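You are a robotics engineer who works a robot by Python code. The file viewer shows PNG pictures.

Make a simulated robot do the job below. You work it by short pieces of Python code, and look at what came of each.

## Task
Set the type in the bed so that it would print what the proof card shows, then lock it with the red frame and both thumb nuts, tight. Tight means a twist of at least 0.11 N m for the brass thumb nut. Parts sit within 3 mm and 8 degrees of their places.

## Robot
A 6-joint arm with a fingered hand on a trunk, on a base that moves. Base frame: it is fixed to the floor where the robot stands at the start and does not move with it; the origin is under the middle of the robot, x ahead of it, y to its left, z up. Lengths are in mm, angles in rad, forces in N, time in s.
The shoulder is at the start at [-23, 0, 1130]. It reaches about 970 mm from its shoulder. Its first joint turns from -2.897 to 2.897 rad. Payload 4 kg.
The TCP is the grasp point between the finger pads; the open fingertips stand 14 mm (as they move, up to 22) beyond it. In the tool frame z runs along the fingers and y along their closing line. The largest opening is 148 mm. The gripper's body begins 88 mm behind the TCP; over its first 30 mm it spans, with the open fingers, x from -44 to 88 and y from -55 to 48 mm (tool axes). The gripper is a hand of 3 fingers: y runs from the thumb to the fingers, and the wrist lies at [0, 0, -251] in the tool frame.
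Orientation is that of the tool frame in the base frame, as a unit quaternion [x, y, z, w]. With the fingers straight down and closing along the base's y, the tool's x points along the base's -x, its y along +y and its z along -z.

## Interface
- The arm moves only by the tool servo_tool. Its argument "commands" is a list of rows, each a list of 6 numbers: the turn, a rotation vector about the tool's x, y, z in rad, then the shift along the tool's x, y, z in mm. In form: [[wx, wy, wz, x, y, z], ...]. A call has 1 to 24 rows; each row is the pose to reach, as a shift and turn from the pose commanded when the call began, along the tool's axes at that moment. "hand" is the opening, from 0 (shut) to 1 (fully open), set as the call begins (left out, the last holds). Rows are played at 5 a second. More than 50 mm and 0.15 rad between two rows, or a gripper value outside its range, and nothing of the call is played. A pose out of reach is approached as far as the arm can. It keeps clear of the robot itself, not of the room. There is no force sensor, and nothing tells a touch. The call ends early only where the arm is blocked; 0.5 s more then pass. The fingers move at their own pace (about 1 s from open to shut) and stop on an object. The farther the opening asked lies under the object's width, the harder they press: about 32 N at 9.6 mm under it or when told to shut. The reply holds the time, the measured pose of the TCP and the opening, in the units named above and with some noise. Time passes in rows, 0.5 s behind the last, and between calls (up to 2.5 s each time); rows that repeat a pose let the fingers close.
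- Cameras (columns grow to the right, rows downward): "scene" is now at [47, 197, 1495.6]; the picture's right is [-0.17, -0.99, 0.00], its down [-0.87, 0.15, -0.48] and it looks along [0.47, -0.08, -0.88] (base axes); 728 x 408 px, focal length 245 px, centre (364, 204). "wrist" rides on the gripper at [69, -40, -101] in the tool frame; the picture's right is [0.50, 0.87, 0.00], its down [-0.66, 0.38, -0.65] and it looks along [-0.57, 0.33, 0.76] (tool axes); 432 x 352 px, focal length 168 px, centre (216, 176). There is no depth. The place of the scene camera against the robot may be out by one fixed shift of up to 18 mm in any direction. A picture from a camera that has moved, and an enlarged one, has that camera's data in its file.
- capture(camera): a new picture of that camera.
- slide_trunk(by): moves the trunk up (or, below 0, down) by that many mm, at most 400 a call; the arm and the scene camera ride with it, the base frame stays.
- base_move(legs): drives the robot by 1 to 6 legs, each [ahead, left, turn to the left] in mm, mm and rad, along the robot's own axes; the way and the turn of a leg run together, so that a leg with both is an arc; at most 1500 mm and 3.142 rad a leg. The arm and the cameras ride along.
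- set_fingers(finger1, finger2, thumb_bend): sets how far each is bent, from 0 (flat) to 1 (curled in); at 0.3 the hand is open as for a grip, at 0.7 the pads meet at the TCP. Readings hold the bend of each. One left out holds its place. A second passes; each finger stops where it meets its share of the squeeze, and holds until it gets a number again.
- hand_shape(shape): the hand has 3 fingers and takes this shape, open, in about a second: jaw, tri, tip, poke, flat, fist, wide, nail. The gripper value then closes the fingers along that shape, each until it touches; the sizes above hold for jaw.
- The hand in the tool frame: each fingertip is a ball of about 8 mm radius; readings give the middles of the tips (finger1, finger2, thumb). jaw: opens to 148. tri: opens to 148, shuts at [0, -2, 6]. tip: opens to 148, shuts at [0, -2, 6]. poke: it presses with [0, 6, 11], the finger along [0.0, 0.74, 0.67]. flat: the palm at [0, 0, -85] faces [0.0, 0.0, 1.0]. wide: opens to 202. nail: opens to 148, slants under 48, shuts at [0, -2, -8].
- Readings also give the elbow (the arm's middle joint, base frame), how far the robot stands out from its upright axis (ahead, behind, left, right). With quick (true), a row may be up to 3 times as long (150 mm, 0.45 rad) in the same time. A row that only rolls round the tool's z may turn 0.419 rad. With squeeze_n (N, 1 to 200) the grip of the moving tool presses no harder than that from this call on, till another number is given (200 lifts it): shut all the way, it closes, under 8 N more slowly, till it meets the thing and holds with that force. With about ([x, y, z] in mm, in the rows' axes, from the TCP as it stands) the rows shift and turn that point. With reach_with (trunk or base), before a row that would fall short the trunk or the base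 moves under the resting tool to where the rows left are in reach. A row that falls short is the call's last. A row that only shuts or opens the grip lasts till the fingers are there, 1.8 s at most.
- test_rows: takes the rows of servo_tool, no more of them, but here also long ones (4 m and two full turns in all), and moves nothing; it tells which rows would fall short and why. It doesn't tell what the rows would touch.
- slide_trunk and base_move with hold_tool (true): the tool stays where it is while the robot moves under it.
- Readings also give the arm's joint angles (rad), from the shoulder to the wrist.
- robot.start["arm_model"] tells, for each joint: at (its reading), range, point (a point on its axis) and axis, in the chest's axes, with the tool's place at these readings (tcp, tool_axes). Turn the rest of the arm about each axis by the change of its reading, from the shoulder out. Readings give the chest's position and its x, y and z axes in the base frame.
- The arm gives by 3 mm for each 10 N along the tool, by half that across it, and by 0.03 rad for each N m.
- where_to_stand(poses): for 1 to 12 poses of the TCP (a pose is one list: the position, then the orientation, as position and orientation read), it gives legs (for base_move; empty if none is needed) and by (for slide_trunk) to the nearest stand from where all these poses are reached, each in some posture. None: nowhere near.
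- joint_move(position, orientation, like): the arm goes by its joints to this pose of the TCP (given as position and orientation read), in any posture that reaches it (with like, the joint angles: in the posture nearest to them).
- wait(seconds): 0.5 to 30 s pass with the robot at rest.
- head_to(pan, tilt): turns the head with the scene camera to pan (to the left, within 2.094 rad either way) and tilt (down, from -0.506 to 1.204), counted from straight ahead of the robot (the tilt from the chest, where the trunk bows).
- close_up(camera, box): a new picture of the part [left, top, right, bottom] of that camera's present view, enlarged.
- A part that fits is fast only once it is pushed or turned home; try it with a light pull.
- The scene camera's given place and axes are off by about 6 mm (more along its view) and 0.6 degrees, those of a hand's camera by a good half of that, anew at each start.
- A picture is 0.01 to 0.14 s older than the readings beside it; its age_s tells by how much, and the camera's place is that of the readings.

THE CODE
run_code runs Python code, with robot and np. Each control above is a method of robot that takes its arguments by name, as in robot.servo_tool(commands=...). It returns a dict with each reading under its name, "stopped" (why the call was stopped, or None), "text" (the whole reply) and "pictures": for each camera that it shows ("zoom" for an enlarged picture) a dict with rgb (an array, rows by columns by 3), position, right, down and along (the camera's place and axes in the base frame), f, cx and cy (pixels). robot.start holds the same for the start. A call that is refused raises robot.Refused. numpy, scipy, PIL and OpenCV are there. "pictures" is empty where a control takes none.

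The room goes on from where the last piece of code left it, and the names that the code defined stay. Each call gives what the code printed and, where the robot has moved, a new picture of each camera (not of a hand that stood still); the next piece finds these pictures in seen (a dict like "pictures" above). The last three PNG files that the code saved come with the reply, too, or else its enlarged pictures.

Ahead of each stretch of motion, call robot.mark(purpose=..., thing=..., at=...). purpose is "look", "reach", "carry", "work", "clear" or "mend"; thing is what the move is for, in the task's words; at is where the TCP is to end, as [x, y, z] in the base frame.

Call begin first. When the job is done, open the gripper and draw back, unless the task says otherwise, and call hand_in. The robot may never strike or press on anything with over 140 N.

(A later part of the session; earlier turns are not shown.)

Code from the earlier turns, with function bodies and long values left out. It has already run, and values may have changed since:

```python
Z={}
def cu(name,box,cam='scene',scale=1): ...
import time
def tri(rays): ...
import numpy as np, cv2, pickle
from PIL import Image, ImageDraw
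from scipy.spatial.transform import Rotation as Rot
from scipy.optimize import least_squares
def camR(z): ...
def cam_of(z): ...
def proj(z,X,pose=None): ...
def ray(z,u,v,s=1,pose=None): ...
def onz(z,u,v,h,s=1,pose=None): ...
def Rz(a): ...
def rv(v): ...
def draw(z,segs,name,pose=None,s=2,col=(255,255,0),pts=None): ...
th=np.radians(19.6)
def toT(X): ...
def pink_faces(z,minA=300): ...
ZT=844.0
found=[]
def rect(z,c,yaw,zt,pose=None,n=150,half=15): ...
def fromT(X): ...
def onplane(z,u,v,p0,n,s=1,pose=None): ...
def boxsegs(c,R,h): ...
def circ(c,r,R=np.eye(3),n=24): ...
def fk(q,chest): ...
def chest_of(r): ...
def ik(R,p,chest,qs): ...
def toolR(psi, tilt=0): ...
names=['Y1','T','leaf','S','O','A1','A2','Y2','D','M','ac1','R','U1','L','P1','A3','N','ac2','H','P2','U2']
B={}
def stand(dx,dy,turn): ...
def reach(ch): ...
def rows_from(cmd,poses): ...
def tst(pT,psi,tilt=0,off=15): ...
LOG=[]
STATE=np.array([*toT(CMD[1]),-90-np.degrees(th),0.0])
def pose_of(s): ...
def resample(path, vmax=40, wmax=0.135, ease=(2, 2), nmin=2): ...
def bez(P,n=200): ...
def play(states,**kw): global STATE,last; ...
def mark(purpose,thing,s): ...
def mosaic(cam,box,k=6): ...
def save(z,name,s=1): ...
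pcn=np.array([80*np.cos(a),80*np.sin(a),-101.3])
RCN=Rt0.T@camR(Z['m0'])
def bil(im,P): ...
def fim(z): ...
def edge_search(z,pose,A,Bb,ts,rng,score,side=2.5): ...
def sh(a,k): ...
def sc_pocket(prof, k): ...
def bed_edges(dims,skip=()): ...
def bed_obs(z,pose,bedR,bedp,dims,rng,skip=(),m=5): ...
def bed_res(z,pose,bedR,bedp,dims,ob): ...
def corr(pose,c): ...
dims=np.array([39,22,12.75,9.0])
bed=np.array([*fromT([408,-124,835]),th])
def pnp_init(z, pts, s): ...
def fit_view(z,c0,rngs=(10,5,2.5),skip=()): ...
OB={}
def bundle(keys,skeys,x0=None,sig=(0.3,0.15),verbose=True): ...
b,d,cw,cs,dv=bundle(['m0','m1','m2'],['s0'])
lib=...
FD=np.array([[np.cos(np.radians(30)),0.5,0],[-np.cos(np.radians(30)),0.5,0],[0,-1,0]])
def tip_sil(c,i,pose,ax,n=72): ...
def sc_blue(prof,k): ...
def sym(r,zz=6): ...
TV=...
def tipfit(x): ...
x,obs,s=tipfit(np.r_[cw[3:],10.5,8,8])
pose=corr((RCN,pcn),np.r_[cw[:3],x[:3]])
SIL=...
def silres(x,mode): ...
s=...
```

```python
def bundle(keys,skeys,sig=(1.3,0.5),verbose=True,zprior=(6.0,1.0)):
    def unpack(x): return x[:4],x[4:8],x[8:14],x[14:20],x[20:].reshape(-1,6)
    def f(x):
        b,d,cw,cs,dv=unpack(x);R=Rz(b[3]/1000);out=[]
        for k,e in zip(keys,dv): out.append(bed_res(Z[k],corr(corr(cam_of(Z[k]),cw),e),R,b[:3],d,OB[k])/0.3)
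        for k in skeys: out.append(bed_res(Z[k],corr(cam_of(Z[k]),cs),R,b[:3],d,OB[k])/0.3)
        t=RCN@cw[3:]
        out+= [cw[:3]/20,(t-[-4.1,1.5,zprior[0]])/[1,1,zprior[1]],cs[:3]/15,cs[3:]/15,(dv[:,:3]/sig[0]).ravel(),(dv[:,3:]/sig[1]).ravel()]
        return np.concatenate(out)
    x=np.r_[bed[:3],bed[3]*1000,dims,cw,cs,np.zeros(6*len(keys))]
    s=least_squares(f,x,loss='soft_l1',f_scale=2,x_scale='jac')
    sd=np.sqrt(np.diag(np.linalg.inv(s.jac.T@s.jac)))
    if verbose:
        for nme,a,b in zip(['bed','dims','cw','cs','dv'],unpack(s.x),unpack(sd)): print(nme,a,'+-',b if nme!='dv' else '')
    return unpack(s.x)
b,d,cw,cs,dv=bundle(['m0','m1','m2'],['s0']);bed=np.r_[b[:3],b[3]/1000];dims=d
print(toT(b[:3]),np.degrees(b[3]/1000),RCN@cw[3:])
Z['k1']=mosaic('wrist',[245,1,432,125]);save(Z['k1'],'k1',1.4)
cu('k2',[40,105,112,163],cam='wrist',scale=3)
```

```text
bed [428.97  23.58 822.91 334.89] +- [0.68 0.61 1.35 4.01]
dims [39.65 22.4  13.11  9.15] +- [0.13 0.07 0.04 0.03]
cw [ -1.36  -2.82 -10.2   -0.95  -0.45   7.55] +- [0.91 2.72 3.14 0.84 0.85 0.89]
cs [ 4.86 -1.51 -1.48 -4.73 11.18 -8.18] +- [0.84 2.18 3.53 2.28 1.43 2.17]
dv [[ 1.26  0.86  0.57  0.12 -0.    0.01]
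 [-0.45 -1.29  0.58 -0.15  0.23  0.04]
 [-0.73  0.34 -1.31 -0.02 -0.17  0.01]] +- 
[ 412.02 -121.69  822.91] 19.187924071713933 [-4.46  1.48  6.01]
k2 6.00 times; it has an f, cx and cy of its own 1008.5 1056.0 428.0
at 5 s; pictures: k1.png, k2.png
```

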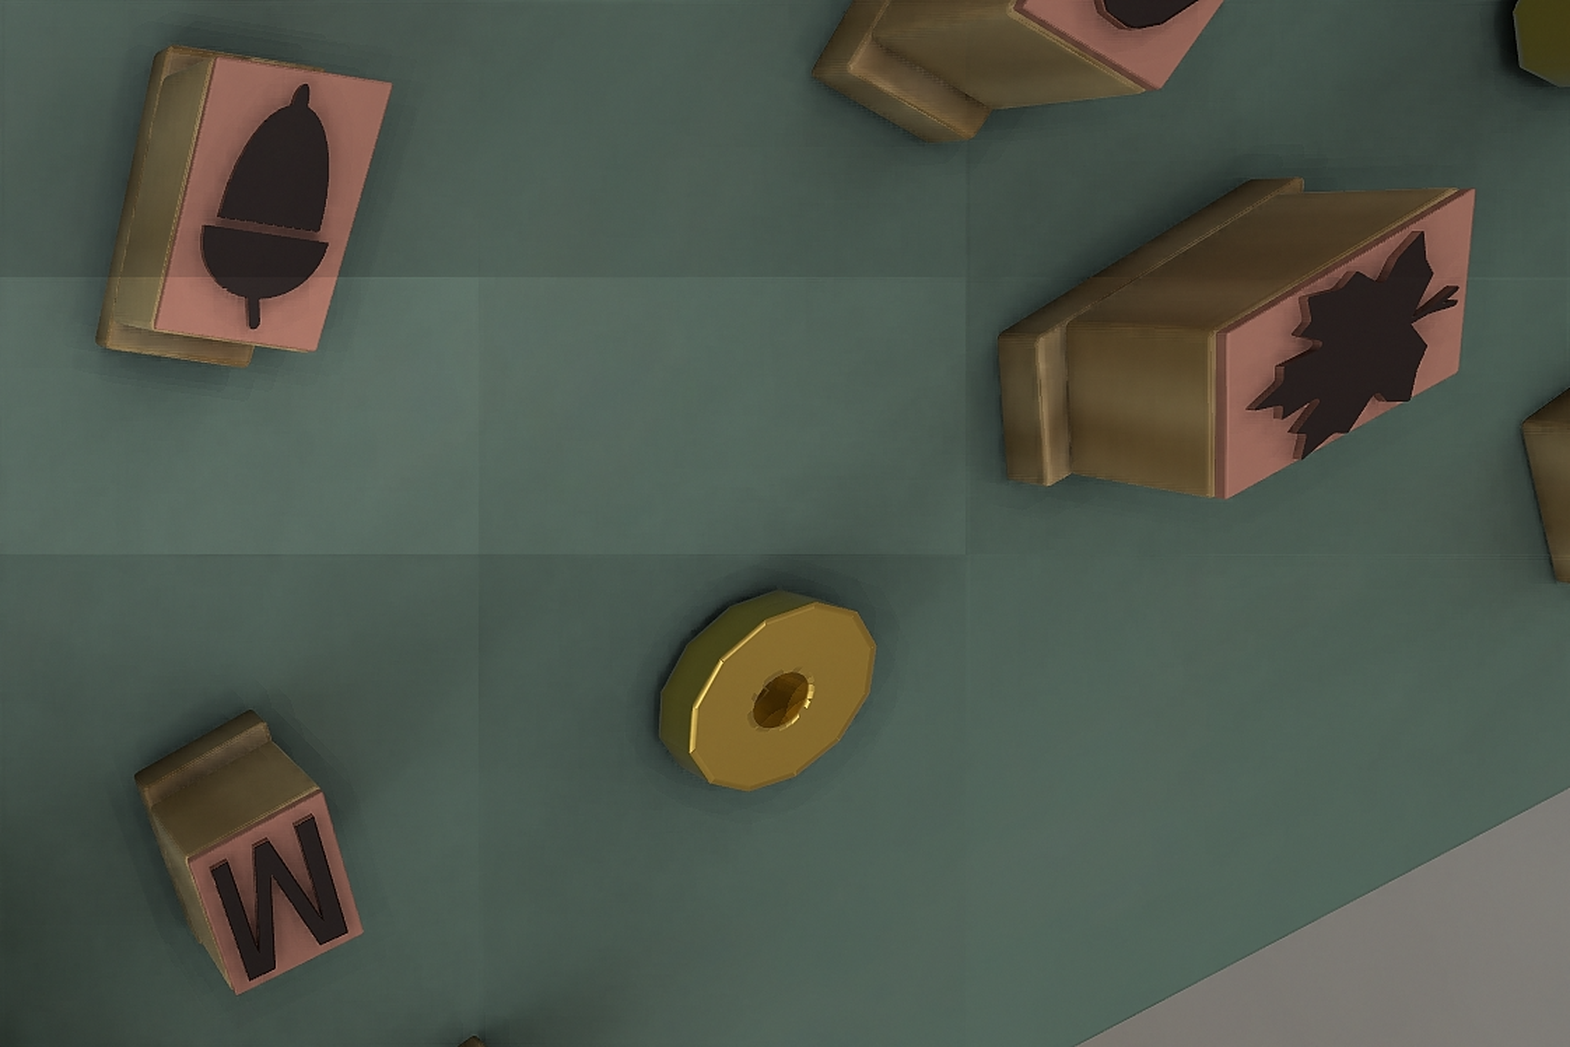

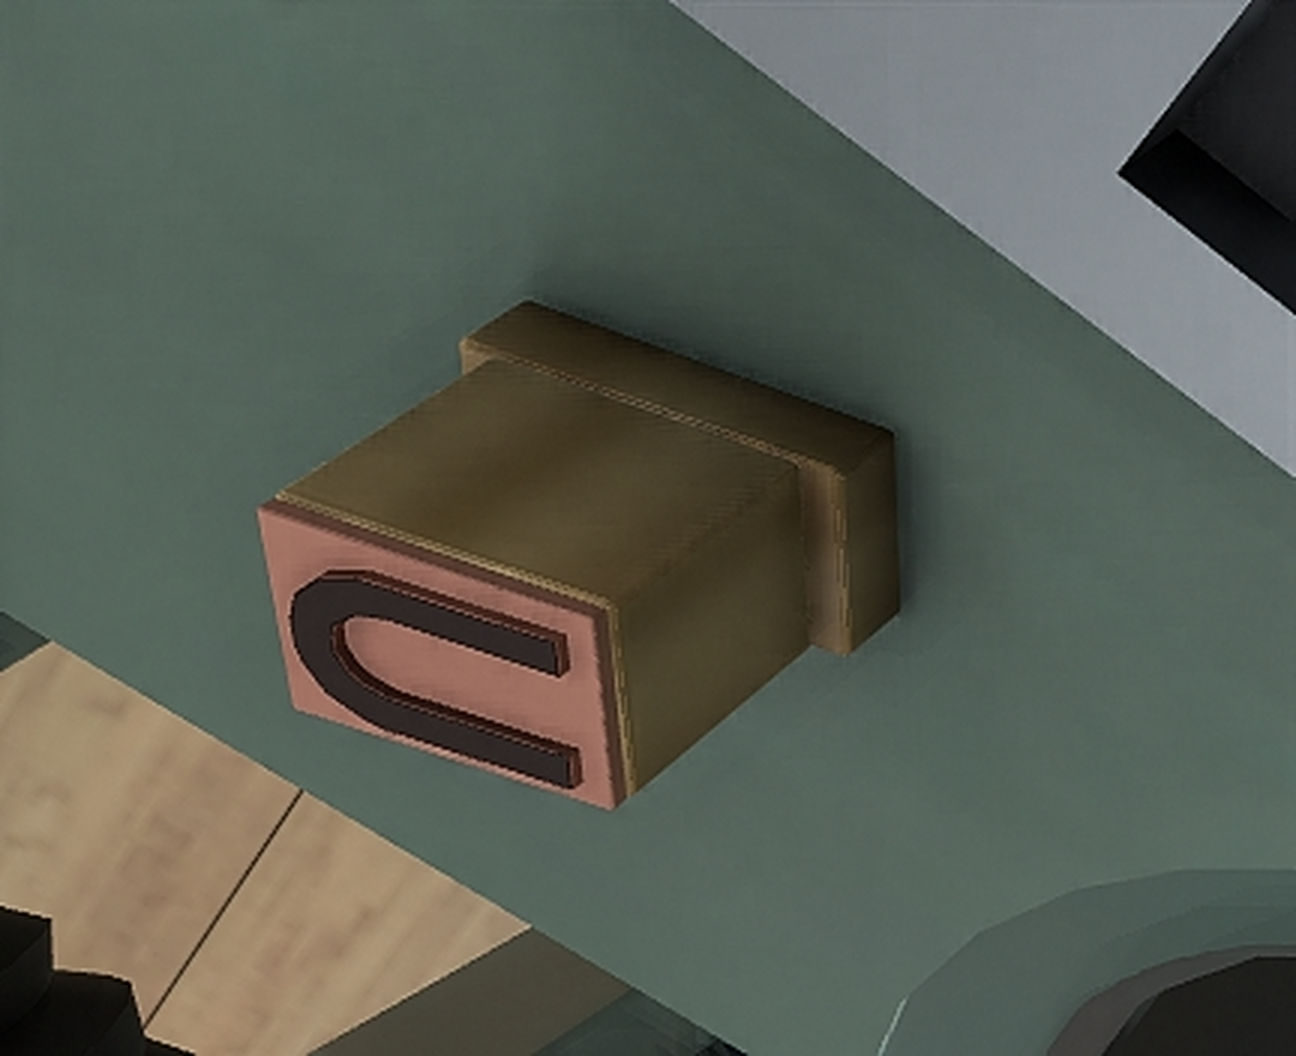

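```python
lib=r'''
# block dims: [hl_face, hw_face, H_face, hl_body, hw, hl_foot, h_foot, round]
def sc_pink(prof,k):
    R=prof[...,0];g=sh(R,-1)-sh(R,1);i=sh(prof,-k)
    ok=(i[...,0]>i[...,1]*1.2)&(i[...,2]>i[...,1]*0.76)&(i[...,2]<i[...,1]*1.08)&(i[...,0]>95)&(i[...,0]<i[...,1]*1.8)
    o=sh(prof,k);blue=(o[...,2]>o[...,0]*1.3)&(o[...,2]>o[...,1]*1.1)
    dark=(o.mean(2)<62)&(o[...,0]>o[...,1])&(o[...,2]>o[...,1]*0.85)&(o[...,0]<o[...,1]*1.45)
    return g,ok&~blue&~dark
def sc_wood(prof,k):
    W=prof[...,0]-prof[...,2];g=sh(W,-1)-sh(W,1);i=sh(prof,-k);o=sh(prof,k)
    ok=(i[...,0]>i[...,2]*1.3+2)&(i[...,2]<i[...,1]*0.85)&(o[...,0]<o[...,2]*1.12+3)
    blue=(o[...,2]>o[...,0]*1.35)&(o[...,2]>o[...,1]*1.12)
    return g,ok&~blue
def blk_boxes(D):
    return [(np.array([0,0,D[6]/2]),np.array([D[5],D[4],D[6]/2])),(np.array([0,0,(D[2]-1)/2]),np.array([D[3],D[4],(D[2]-1)/2]))]
EDG=[(ax,sa,sb) for ax in range(3) for sa in(-1,1) for sb in(-1,1)]
def blk_pts(D,spec,eye):
    """spec rows: (kind,edge,t) kind 0 foot,1 body,2 face. returns points and tangents in block frame"""
    X=np.zeros((len(spec),3));T=np.zeros((len(spec),3));bx=blk_boxes(D)
    for j,(k,e,t) in enumerate(spec):
        ax,sa,sb=EDG[e];o=[i for i in range(3) if i!=ax]
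        if k==2: c,h,rb=np.array([0,0,D[2]]),np.array([D[0],D[1],0]),0
        else: c,h=bx[k];rb=D[7]
        p=c.copy();p[ax]+=t*h[ax];p[o[0]]+=sa*(h[o[0]]-rb);p[o[1]]+=sb*(h[o[1]]-rb)
        v=eye-p;n=np.zeros(3);n[o[0]]=-v[o[1]];n[o[1]]=v[o[0]];n/=np.linalg.norm(n)
        out=np.zeros(3)
        if k==2: out[o[0]]=sa
        else: out[o[0]]=sa;out[o[1]]=sb
        if n@out<0:n=-n
        X[j]=p+rb*n;tt=np.cross(n,v);T[j,ax]=np.sign(tt[ax])
    return X,T
def hit_box(eye,X,c,h):
    d=X-eye;t1=(c-h-eye)/d;t2=(c+h-eye)/d
    return np.minimum(t1,t2).max(1)<np.maximum(t1,t2).min(1)
def blk_spec(D,eye,m=9):
    S=[];bx=blk_boxes(D)
    for e,(ax,sa,sb) in enumerate(EDG):
        o=[i for i in range(3) if i!=ax]
        if ax<2 and sb==1: S+=[(2,e,t) for t in np.linspace(-0.85,0.85,m)]
        for k,(c,h) in enumerate(bx):
            fa=sa*(eye-c)[o[0]]>h[o[0]];fb=sb*(eye-c)[o[1]]>h[o[1]]
            if fa==fb or (k==1 and ax<2): continue
            mm=3 if (k==0 and ax==2) else m
            L=[(k,e,t) for t in np.linspace(-1,1,mm)*(0.5 if mm==3 else 0.85)]
            X,_=blk_pts(D,L,eye);c2,h2=bx[1-k]
            hid=hit_box(eye,X,c2,h2+[0.3,-0.35,0.3] if k==1 else h2+[0.3,0.1,1.0])
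            S+=[l for l,hh in zip(L,hid) if not hh]
    return S
def blk_obs(z,pose,R,p,D,rng,m=9,kinds=(0,1,2)):
    eye=R.T@(pose[1]-p);S=[s for s in blk_spec(D,eye,m) if s[0] in kinds];X,T=blk_pts(D,S,eye)
    A=X@R.T+p;Bb=A+T@R.T
    # make the normal point outward
    q=proj(z,A,pose);t=proj(z,A+T@R.T*0.01,pose)-q
    kind=np.array([s[0] for s in S]);cen=np.array([[0,0,D[6]/2],[0,0,D[2]/2],[0,0,D[2]]])[kind]
    c=proj(z,cen@R.T+p,pose);fl=((q-c)*np.c_[t[:,1],-t[:,0]]).sum(1)<0
    Bb[fl]=2*A[fl]-Bb[fl]
    F=np.zeros((len(S),2));N=F.copy();ST=np.zeros(len(S))
    for sel,sc in((kind==2,sc_pink),(kind<2,sc_wood)):
        if sel.any(): F[sel],N[sel],ST[sel]=edge_search(z,pose,A[sel],Bb[sel],np.zeros(sel.sum()),rng,sc,side=2)
    k=ST>np.where(kind==2,7,3.5)
    return dict(S=[s for s,kk in zip(S,k) if kk],f=F[k],n=N[k],tot=len(S))
def blk_res(z,pose,R,p,D,ob):
    if not ob['S']: return np.zeros(0)
    X,_=blk_pts(D,ob['S'],R.T@(pose[1]-p))
    return ((proj(z,X@R.T+p,pose)-ob['f'])*ob['n']).sum(1)
def blk_segs(R,p,D):
    S=boxsegs(np.array([0,0,D[2]]),np.eye(3),[D[0],D[1],0])
    for c,h in blk_boxes(D): S+=boxsegs(c,np.eye(3),h)
    return [(R@a+p,R@b+p) for a,b in S]
def crop(z,X,pose,pad=40):
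    q=proj(z,X,pose);l,t=np.maximum(np.floor(q.min(0)-pad),0).astype(int);r,b=np.ceil(q.max(0)+pad).astype(int)
    o={k:v for k,v in z.items() if k!='fl'};o['rgb']=np.ascontiguousarray(z['rgb'][t:b,l:r]);o['cx']=z['cx']-l;o['cy']=z['cy']-t
    return o,np.array([l,t])
'''
open('lib3.py','w').write(lib);exec(lib)
POSE={}
for k,e in zip(['m0','m1','m2'],dv): POSE[k]=corr(corr(cam_of(Z[k]),cw),e)
POSE['k1']=POSE['k2']=POSE['ft2']=POSE['m2'];POSE['s0']=corr(cam_of(Z['s0']),cs)
for k in['a1','a2','a3','a4','a5','a6']: POSE[k]=POSE['s0']
for k in['w1','w2','w3','g5']: POSE[k]=POSE['m0']
def tri2(*a): return tri([ray(Z[k],u,v,s,POSE[k]) for k,u,v,s in a])
print(tri2(('a6',432,350,2),('k2',615,808,3)),tri2(('a6',492,386,2),('k2',296,709,3)))
print(tri2(('a6',433,350,2),('k2',598,615,3)),tri2(('a6',492,386,2),('k2',615,808,3)))
print(tri2(('a1',1262,452,2),('w2',180,355,3)),tri2(('a1',1251,594,2),('w2',292,134,3)))
```

```text
(array([305.64,  52.48, 842.11]), [np.float64(5.648988890902877), np.float64(5.648988890902868)]) (array([291.85,  53.9 , 845.1 ]), [np.float64(6.784837046928121), np.float64(6.78483704692809)])
(array([308.09,  56.71, 834.51]), [np.float64(0.3691730370936751), np.float64(0.36917303709366894)]) (array([296.12,  44.7 , 835.07]), [np.float64(0.18360133350984056), np.float64(0.18360133350981292)])
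(array([595.68, -56.15, 835.56]), [np.float64(0.2752366721312084), np.float64(0.27523667213126113)]) (array([567.3 , -50.45, 805.01]), [np.float64(0.38344970019229513), np.float64(0.3834497001924888)])
at 5 s; pictures: none, as the robot has not moved
```

```python
ZTAB=804.0;D=np.array([9.8,8.2,31.0,10.0,8.5,12.5,6.5,0.5])
for nme,f in zip(names,found):
    q=proj(Z[f[0]],[f[1],f[2],ZT])[0];X=onz(Z[f[0]],q[0],q[1],ZTAB+D[2],1,POSE[f[0]])
    B[nme]['x']=np.array([X[0],X[1],np.radians(B[nme]['up'])+th]);B[nme]['views']=[f[0]]
def visible(k,p,marg=30):
    q=proj(Z[k],p,POSE[k])[0];H,W=Z[k]['rgb'].shape[:2]
    return marg<q[0]<W-marg and marg<q[1]<H-marg and (p-POSE[k][1])@POSE[k][0][:,2]>30
def bpose(x,zt): return Rz(x[2]),np.array([x[0],x[1],zt])
use=['ac1','M','leaf','U2','A1','A3','A2','U1']
for n_ in use:
    B[n_]['views']=B[n_]['views'][:1]+[k for k in['m0','m1','k1','k2'] if visible(k,np.r_[B[n_]['x'][:2],820])]
def jointfit(use,rngs):
    global D,ZTAB
    for rng in rngs:
        obs={(n_,k):blk_obs(Z[k],POSE[k],*bpose(B[n_]['x'],ZTAB),D,rng if k[0]!='a' else max(2,rng/2),m=5) for n_ in use for k in B[n_]['views']}
        def f(x):
            X=x[9:].reshape(-1,3)
            return np.concatenate([blk_res(Z[k],POSE[k],*bpose(X[use.index(n_)],x[8]),x[:8],ob) for (n_,k),ob in obs.items()]+[[(x[7]-0.5)*3]])
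        s=least_squares(f,np.r_[D,ZTAB,np.ravel([B[n_]['x'] for n_ in use])],loss='soft_l1',f_scale=0.5,x_scale='jac',max_nfev=12)
        D=s.x[:8];ZTAB=s.x[8]
        for n_,x in zip(use,s.x[9:].reshape(-1,3)): B[n_]['x']=x
        print(D,ZTAB,np.median(np.abs(s.fun)),len(s.fun))
    return obs
t0=time.time();obs=jointfit(use,(9,6,4,3));print(time.time()-t0)
def sheet(items,name,h=330):
    T=[]
    for z,pose,R,p,ob in items:
        S=blk_segs(R,p,D);zc,o=crop(z,np.array(S).reshape(-1,3),pose,20)
        s=max(1,int(h/max(zc['rgb'].shape[:2])+0.6));im=draw(zc,S,None,pose,s=s,pts=(ob['f']-o) if ob and len(ob['f']) else None)
        im.thumbnail((h+60,h+60));c=Image.new('RGB',(h+60,h+60));c.paste(im,(0,0));T.append(np.array(c))
    n=min(4,len(T))
    while len(T)%n: T.append(T[0]*0)
    Image.fromarray(np.vstack([np.hstack(T[i:i+n]) for i in range(0,len(T),n)])).save(name+'.png')
sheet([(Z[k],POSE[k],*bpose(B[n_]['x'],ZTAB),ob) for (n_,k),ob in obs.items()][:16],'sheet')
```

```text
[10.17  8.67 32.26 10.35  8.83 12.79  7.91  0.54] 802.9758306319962 0.1531114625063867 969
[10.18  8.68 32.24 10.33  8.83 12.78  7.81  0.5 ] 802.9918840528708 0.12826047031453658 958
[10.18  8.68 32.25 10.33  8.83 12.78  7.81  0.5 ] 802.9914689195306 0.1259346639794855 957
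[10.18  8.68 32.25 10.33  8.83 12.78  7.82  0.5 ] 802.9916467898258 0.1256995093552408 954
41.10907530784607
at 5 s; pictures: sheet.png
```

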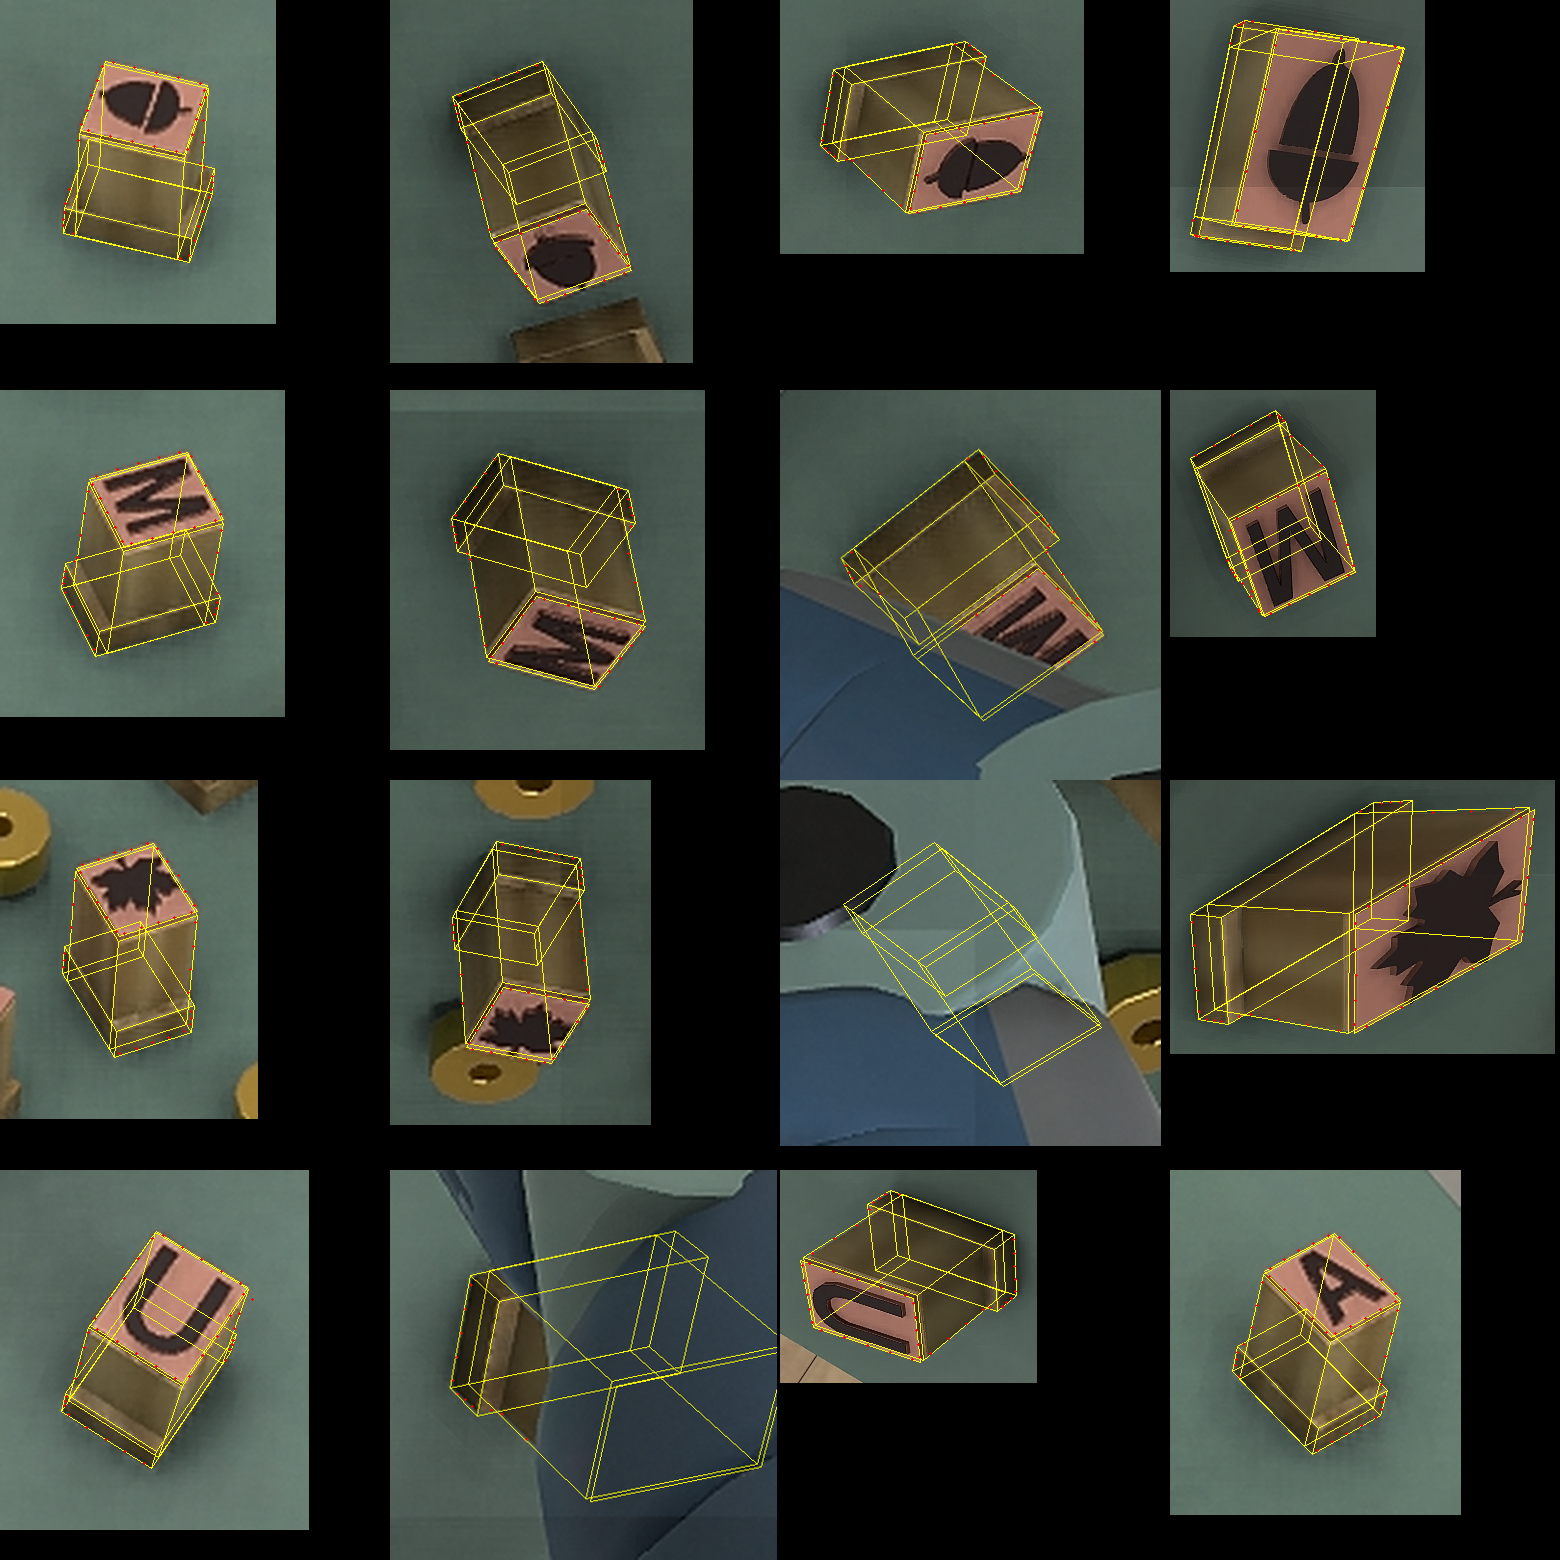

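```python
r=robot.set_fingers(finger1=0.7,finger2=0.7,thumb_bend=0.53);print(r['text'])
Z['ft3']=mosaic('wrist',[130,120,270,230]);save(Z['ft3'],'ft3',1.6)
cu('fs',[375,125,436,170],scale=1.5)
```

```text
clock: 6.6
position: [489.7, 21.5, 931.3]
orientation: [0.941, 0.339, 0.0, 0.001]
finger_gap: 33.1
shape: fingers
bend: [0.66, 0.66, 0.53]
fingertips: [[12.7, 7.7, 6.1], [-11.6, 7.2, 6.4], [0.3, -38.5, 6.1]]
joint angles: [-0.042, 0.504, 0.0, 1.77, -0.012, 0.737, 0.929]
elbow: [226.5, 10.4, 1411.2]
trunk travel left (down, up): [-279.0, 37.0]
robot x, y, heading: [1.8, -1.2, -0.0]
stands out: [548.0, 275.0, 344.0, 260.0]
chest position: [-53.0, 0.2, 1134.7]
chest axes: [[0.9919, 0.0, -0.1273], [0.0, 1.0, 0.0], [0.1273, 0.0, 0.9919]]
head pan, tilt: [-0.171, 1.075]
fs 9.07 times; it has an f, cx and cy of its own 2225.1 -12.3 716.3
at 7 s; pictures: scene, wrist, ft3.png, fs.png
```

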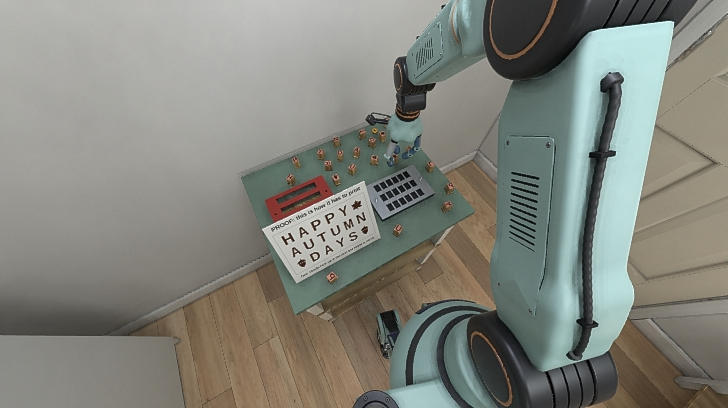

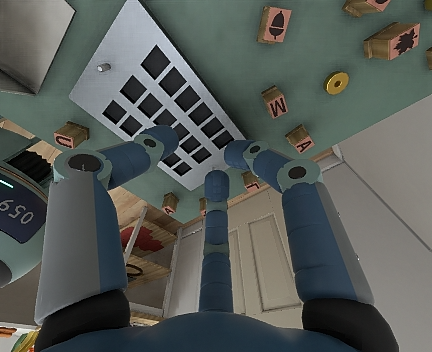

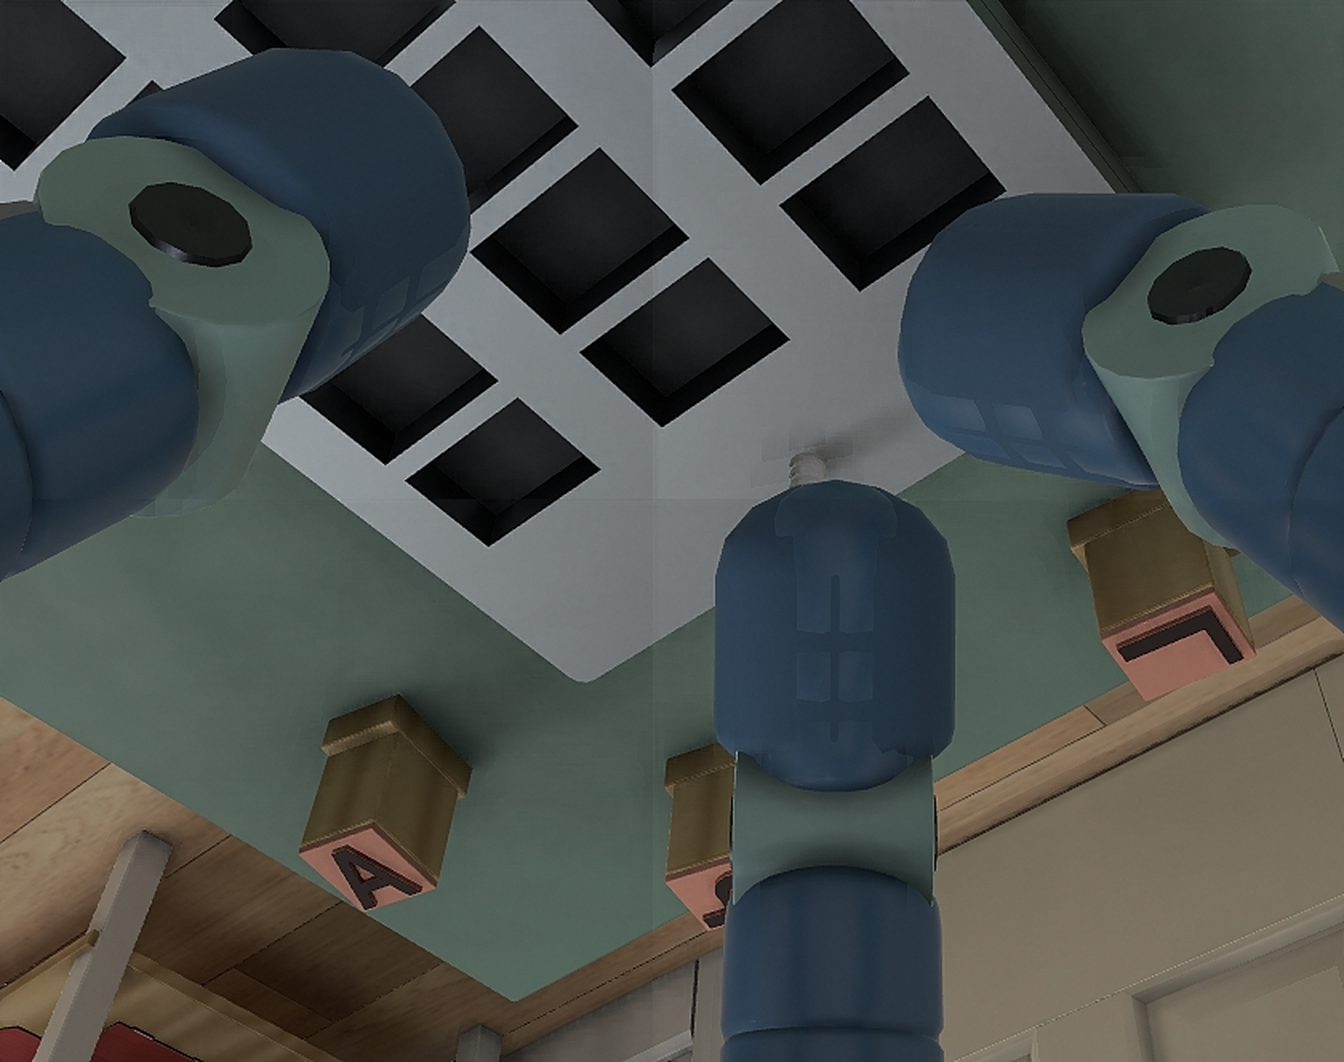

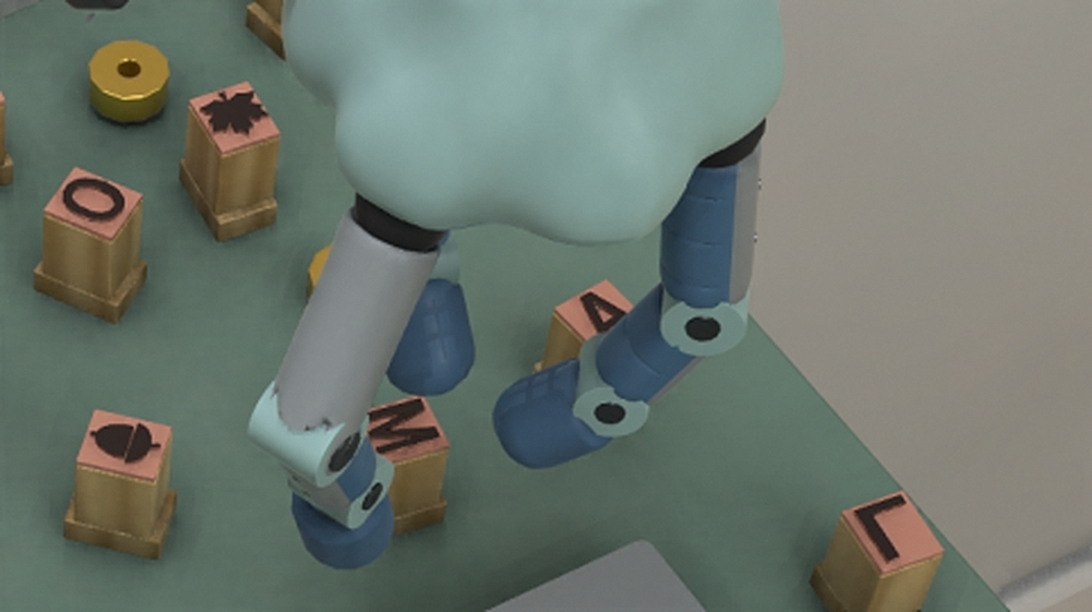

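```python
def mount(): return corr((RCN,pcn),cw)
def wpose(z): return corr(cam_of(z),cw)
def tool_of(z):
    R=camR(z)@RCN.T;return R,z['position']-R@pcn
def fit_table_block(z,pose,x,rngs=(14,8,4,3),zs=0.7):
    v=np.r_[x,ZTAB]
    for rng in rngs:
        ob=blk_obs(z,pose,*bpose(v,v[3]),D,rng)
        s=least_squares(lambda v:np.r_[blk_res(z,pose,*bpose(v,v[3]),D,ob)/0.4,(v[3]-ZTAB)/zs],v,loss='soft_l1',x_scale=[1,1,0.05,1]);v=s.x
    return v,ob,np.median(np.abs(s.fun))*0.4
for n_ in B:
    if n_ not in use and n_!='E':
        k=B[n_]['views'][0];v,ob,e=fit_table_block(Z[k],POSE[k],B[n_]['x'],(5,3,2),zs=0.01);B[n_]['x']=v[:3]
for n_ in B:
    if n_!='E': print(n_,toT([*B[n_]['x'][:2],0])[:2],round(np.degrees(B[n_]['x'][2]-th),1),end=' | ')
Y0=-13.0;GH=27.0
def grasp_state(x,psi_near,tilt=0,y0=None,flip=False,zt=None):
    psi=np.degrees(x[2]-th)+(0 if flip else 180);psi+=360*np.round((psi_near-psi)/360)
    R=toolR(psi,tilt);p=np.array([x[0],x[1],(ZTAB if zt is None else zt)+GH])-R@[0,Y0 if y0 is None else y0,6]
    return np.r_[toT(p),psi,tilt]
g=grasp_state(B['ac1']['x'],-317);print(g)
mark('reach','acorn type',g)
h=g+[0,0,26,0,0]
r=play(resample(bez([STATE,h+[-8,0,40,0,0],h]),ease=(1,2)))
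print(r['text'])
def shot(R,p,pad=6):
    z=robot.capture(camera='wrist')['pictures']['wrist']
    q=proj(z,np.array(blk_segs(R,p,D)).reshape(-1,3),wpose(z))
    return mosaic('wrist',[*(q.min(0)-pad),*(q.max(0)+pad)])
z=shot(*bpose(B['ac1']['x'],ZTAB),pad=25);Z['h1']=z
v,ob,e=fit_table_block(z,wpose(z),B['ac1']['x']);print(v,B['ac1']['x'],e,len(ob['S']),ob['tot'])
Rt,pt=tool_of(z);print('tool err',toT(pt)-STATE[:3],Rot.from_matrix(pose_of(STATE)[0].T@Rt).as_rotvec()*1000)
draw(z,blk_segs(*bpose(v,v[3]),D),'h',wpose(z),pts=ob['f'])
```

```text
Y1 [ 687.03 -251.59] 98.0 | T [ 684.84 -138.95] 81.1 | leaf [ 638.97 -198.27] 174.1 | S [697.8  -38.59] 86.4 | O [ 631.5  -150.02] 31.6 | A1 [ 532.15 -245.17] 4.8 | A2 [618.03 -79.83] -52.0 | Y2 [673.35  34.28] -43.0 | D [634.51 -22.25] 146.4 | M [ 527.33 -178.91] -100.0 | ac1 [ 557.23 -116.04] -135.8 | R [614.52  33.97] 65.0 | U1 [560.6  -31.31] -64.0 | L [ 440.51 -268.69] -6.8 | P1 [ 338.68 -271.4 ] -13.9 | A3 [ 289.24 -222.07] 77.0 | N [682.34 124.48] -1.4 | ac2 [549.02  36.19] 1.1 | H [622.91 166.79] 123.0 | P2 [267.79 186.16] -76.8 | U2 [297.38 -44.21] -64.5 | [ 547.91 -125.1   835.99 -315.79    0.  ]
clock: 9.3
position: [556.7, 65.9, 860.9]
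orientation: [0.974, -0.226, -0.002, 0.0]
finger_gap: 28.9
shape: fingers
bend: [0.7, 0.7, 0.53]
fingertips: [[7.8, 3.9, 5.8], [-7.4, 3.8, 6.4], [0.3, -38.5, 6.1]]
joint angles: [-0.113, 0.77, 0.0, 1.477, -0.021, 0.771, 2.154]
elbow: [292.3, 30.7, 1336.8]
joints allow a turn about the tool's z of: [0.873, -5.061]
trunk travel left (down, up): [-279.0, 37.0]
robot x, y, heading: [1.8, -1.2, -0.0]
stands out: [665.0, 274.0, 344.0, 260.0]
chest position: [-53.0, 0.2, 1134.7]
chest axes: [[0.9919, 0.0, -0.1273], [0.0, 1.0, 0.0], [0.1273, 0.0, 0.9919]]
head pan, tilt: [-0.171, 1.075]
[563.86  77.61  -2.03 802.99] [563.86  77.61  -2.03] 0.0 0 66
tool err [-1.65  0.27 -1.61] [-0.59 -0.82 -1.64]
at 9 s; pictures: scene, wrist, h.png
```

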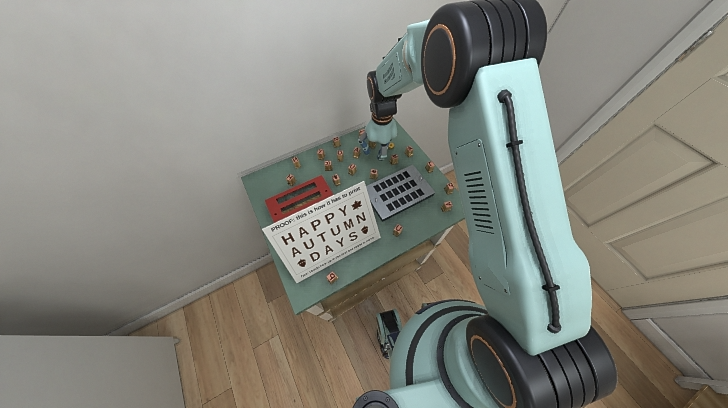

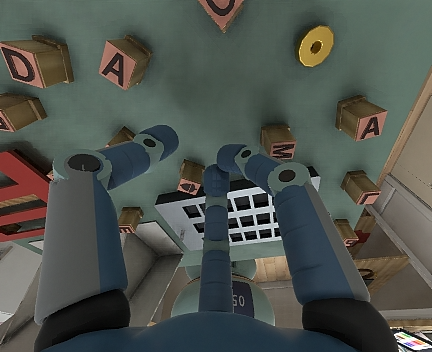

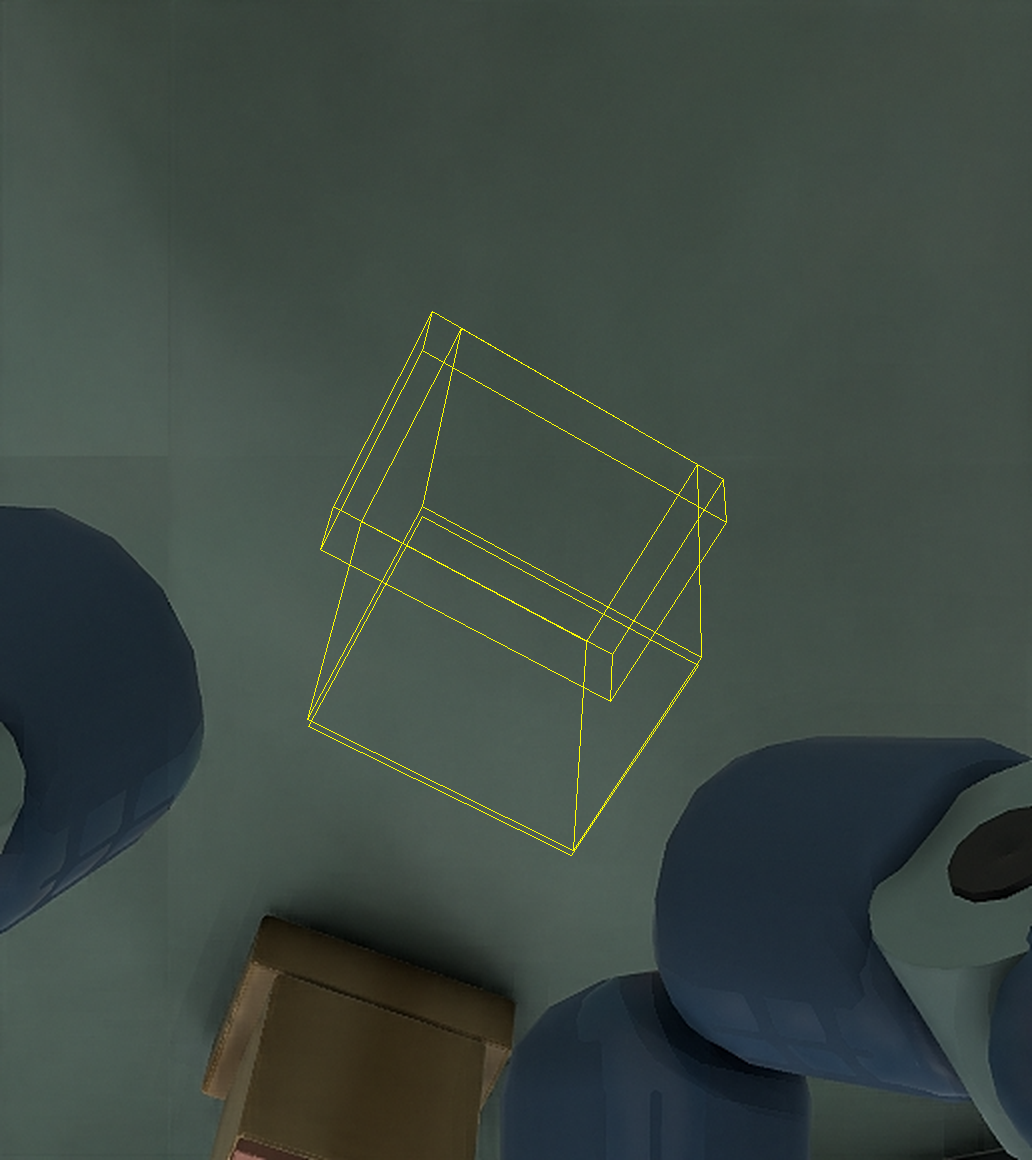

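```python
Z['m3']=mosaic('wrist',[0,0,432,260],k=4);z=Z['m3']
S=sum([blk_segs(*bpose(B[n_]['x'],ZTAB),D) for n_ in B if n_!='E' and (np.r_[B[n_]['x'][:2],820]-wpose(z)[1])@wpose(z)[0][:,2]>30],[])
A,Bb=bed_edges(dims);R=Rz(bed[3]);S+=list(zip(A@R.T+bed[:3],Bb@R.T+bed[:3]))
draw(z,S,'m3',wpose(z),s=1)
z=cu('s3',[325,115,446,183]);draw(z,S,'s3',corr(cam_of(z),cs))
```

```text
s3 6.00 times; it has an f, cx and cy of its own 1472.5 235.0 534.0
at 9 s; pictures: m3.png, s3.png
```

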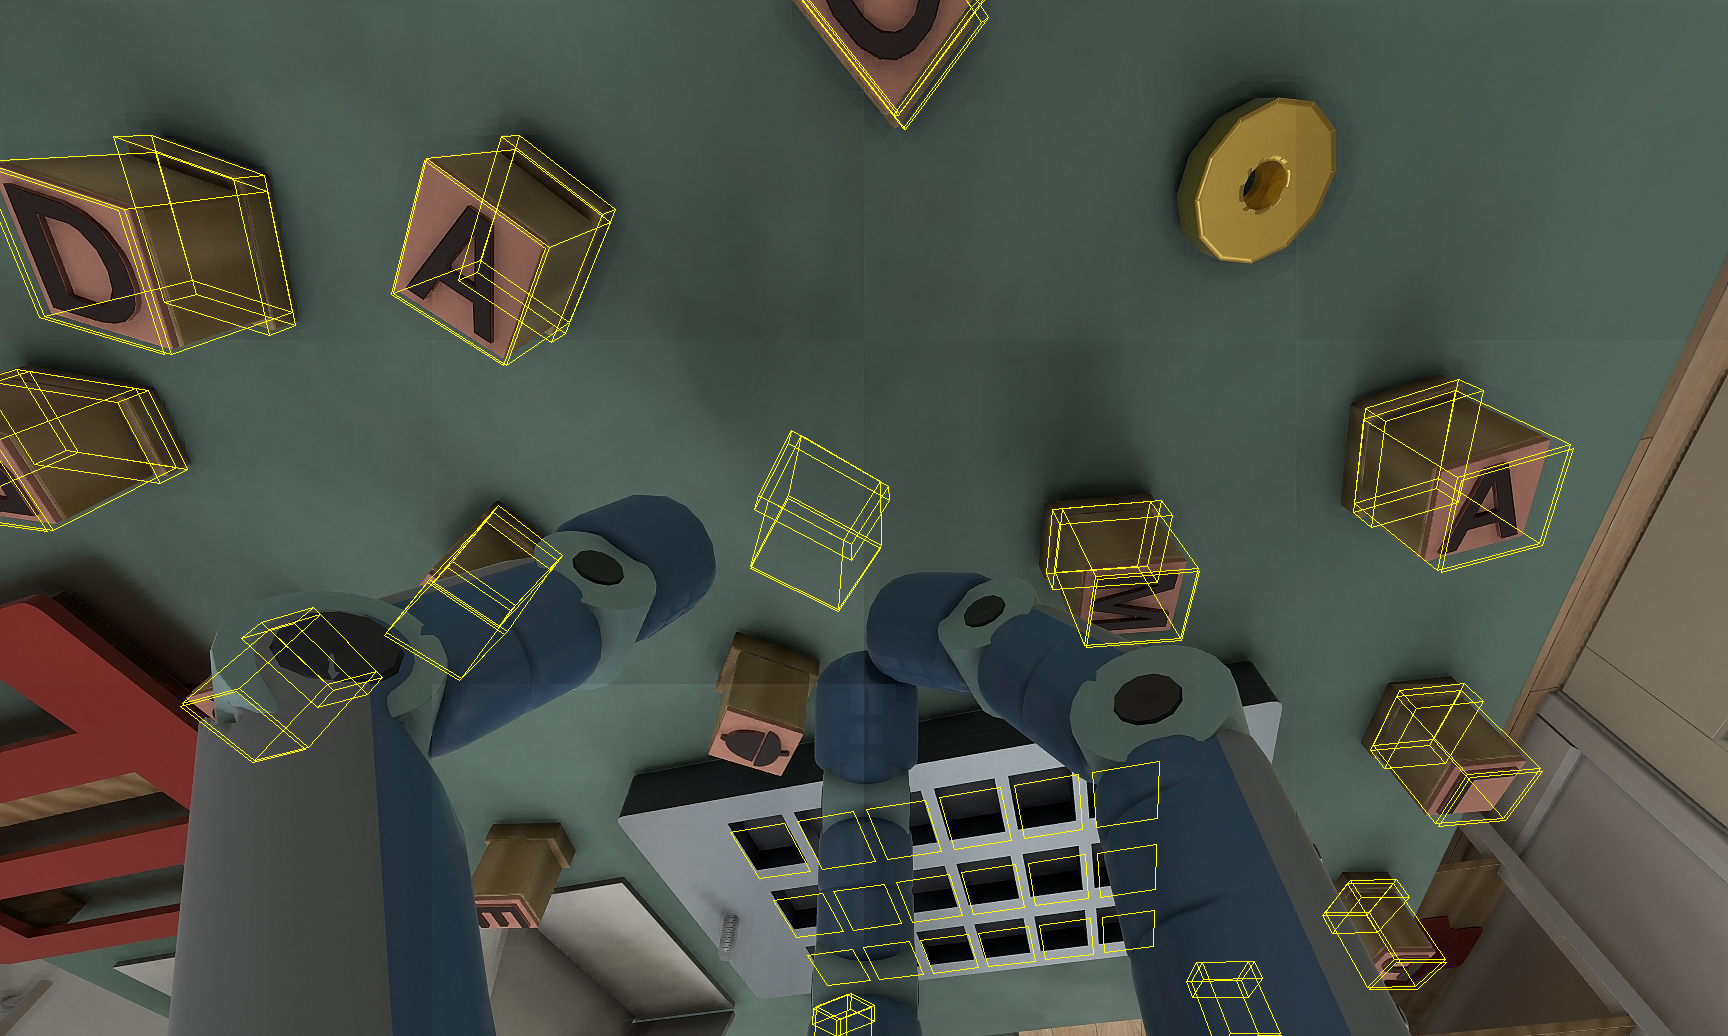

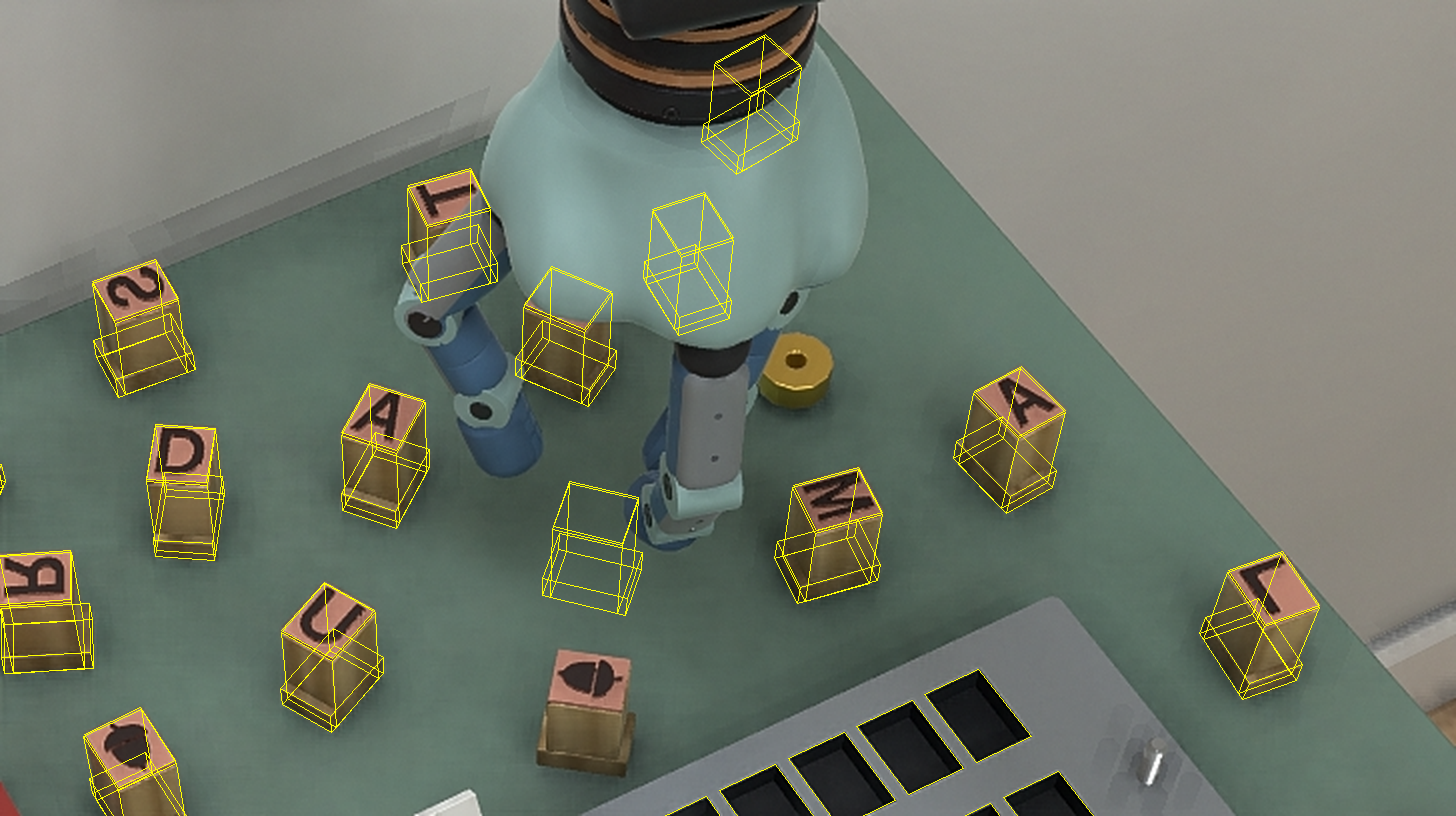

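```python
def fit_cam_blocks(z,pose0,names_,rngs=(25,14,8,4,3),usebed=True,skip=()):
    c=np.zeros(6)
    for rng in rngs:
        pose=corr(pose0,c)
        obs=[(n_,blk_obs(z,pose,*bpose(B[n_]['x'],ZTAB),D,rng,m=5)) for n_ in names_]
        ob=bed_obs(z,pose,Rz(bed[3]),bed[:3],dims,min(rng,8),skip) if usebed else None
        def f(c):
            pose=corr(pose0,c)
            return np.concatenate([blk_res(z,pose,*bpose(B[n_]['x'],ZTAB),D,o) for n_,o in obs]+([bed_res(z,pose,Rz(bed[3]),bed[:3],dims,ob)] if usebed else [])+[c[:3]/20,c[3:]/10])
        s=least_squares(f,c,loss='soft_l1',f_scale=1);c=s.x
    return c,ob,np.median(np.abs(s.fun))
z=Z['m3'];c,ob,e=fit_cam_blocks(z,wpose(z),['D','A2','M','A1','L','R','O']);print(c,e,len(ob['e']),RCN@c[3:],RCN@c[:3])
OB['m3']=ob;POSE['m3']=corr(wpose(z),c)
z=Z['s3'];ps=corr(cam_of(z),cs)
X=np.mean([onz(z,u,v,ZTAB+D[2],2,ps) for u,v in[(557,650),(631,657),(626,708),(549,701)]],0);print(toT(X))
v,ob,e=fit_table_block(z,ps,np.r_[X[:2],B['ac1']['x'][2]+0.12],(6,4,3,2));print(toT(v[[0,1,3]]),np.degrees(v[2]-th),e,len(ob['S']))
B['ac1']['x']=v[:3]
v,ob,e=fit_table_block(Z['m3'],POSE['m3'],v[:3],(8,4,3));print(toT(v[[0,1,3]]),np.degrees(v[2]-th),e,len(ob['S']))
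```

```text
[ 0.13  0.36  1.07  1.37  2.54 -2.66] 0.18445339899106106 229 [ 0.53  1.27 -3.67] [-0.78  0.6   0.58]
[507.37 -85.08 835.24]
[507.53 -84.67 803.12] -129.33721202247327 0.07568282679409591 69
[507.34 -84.58 802.93] -129.57647017270827 0.10248935577728653 68
at 9 s; pictures: none, as the robot has not moved
```

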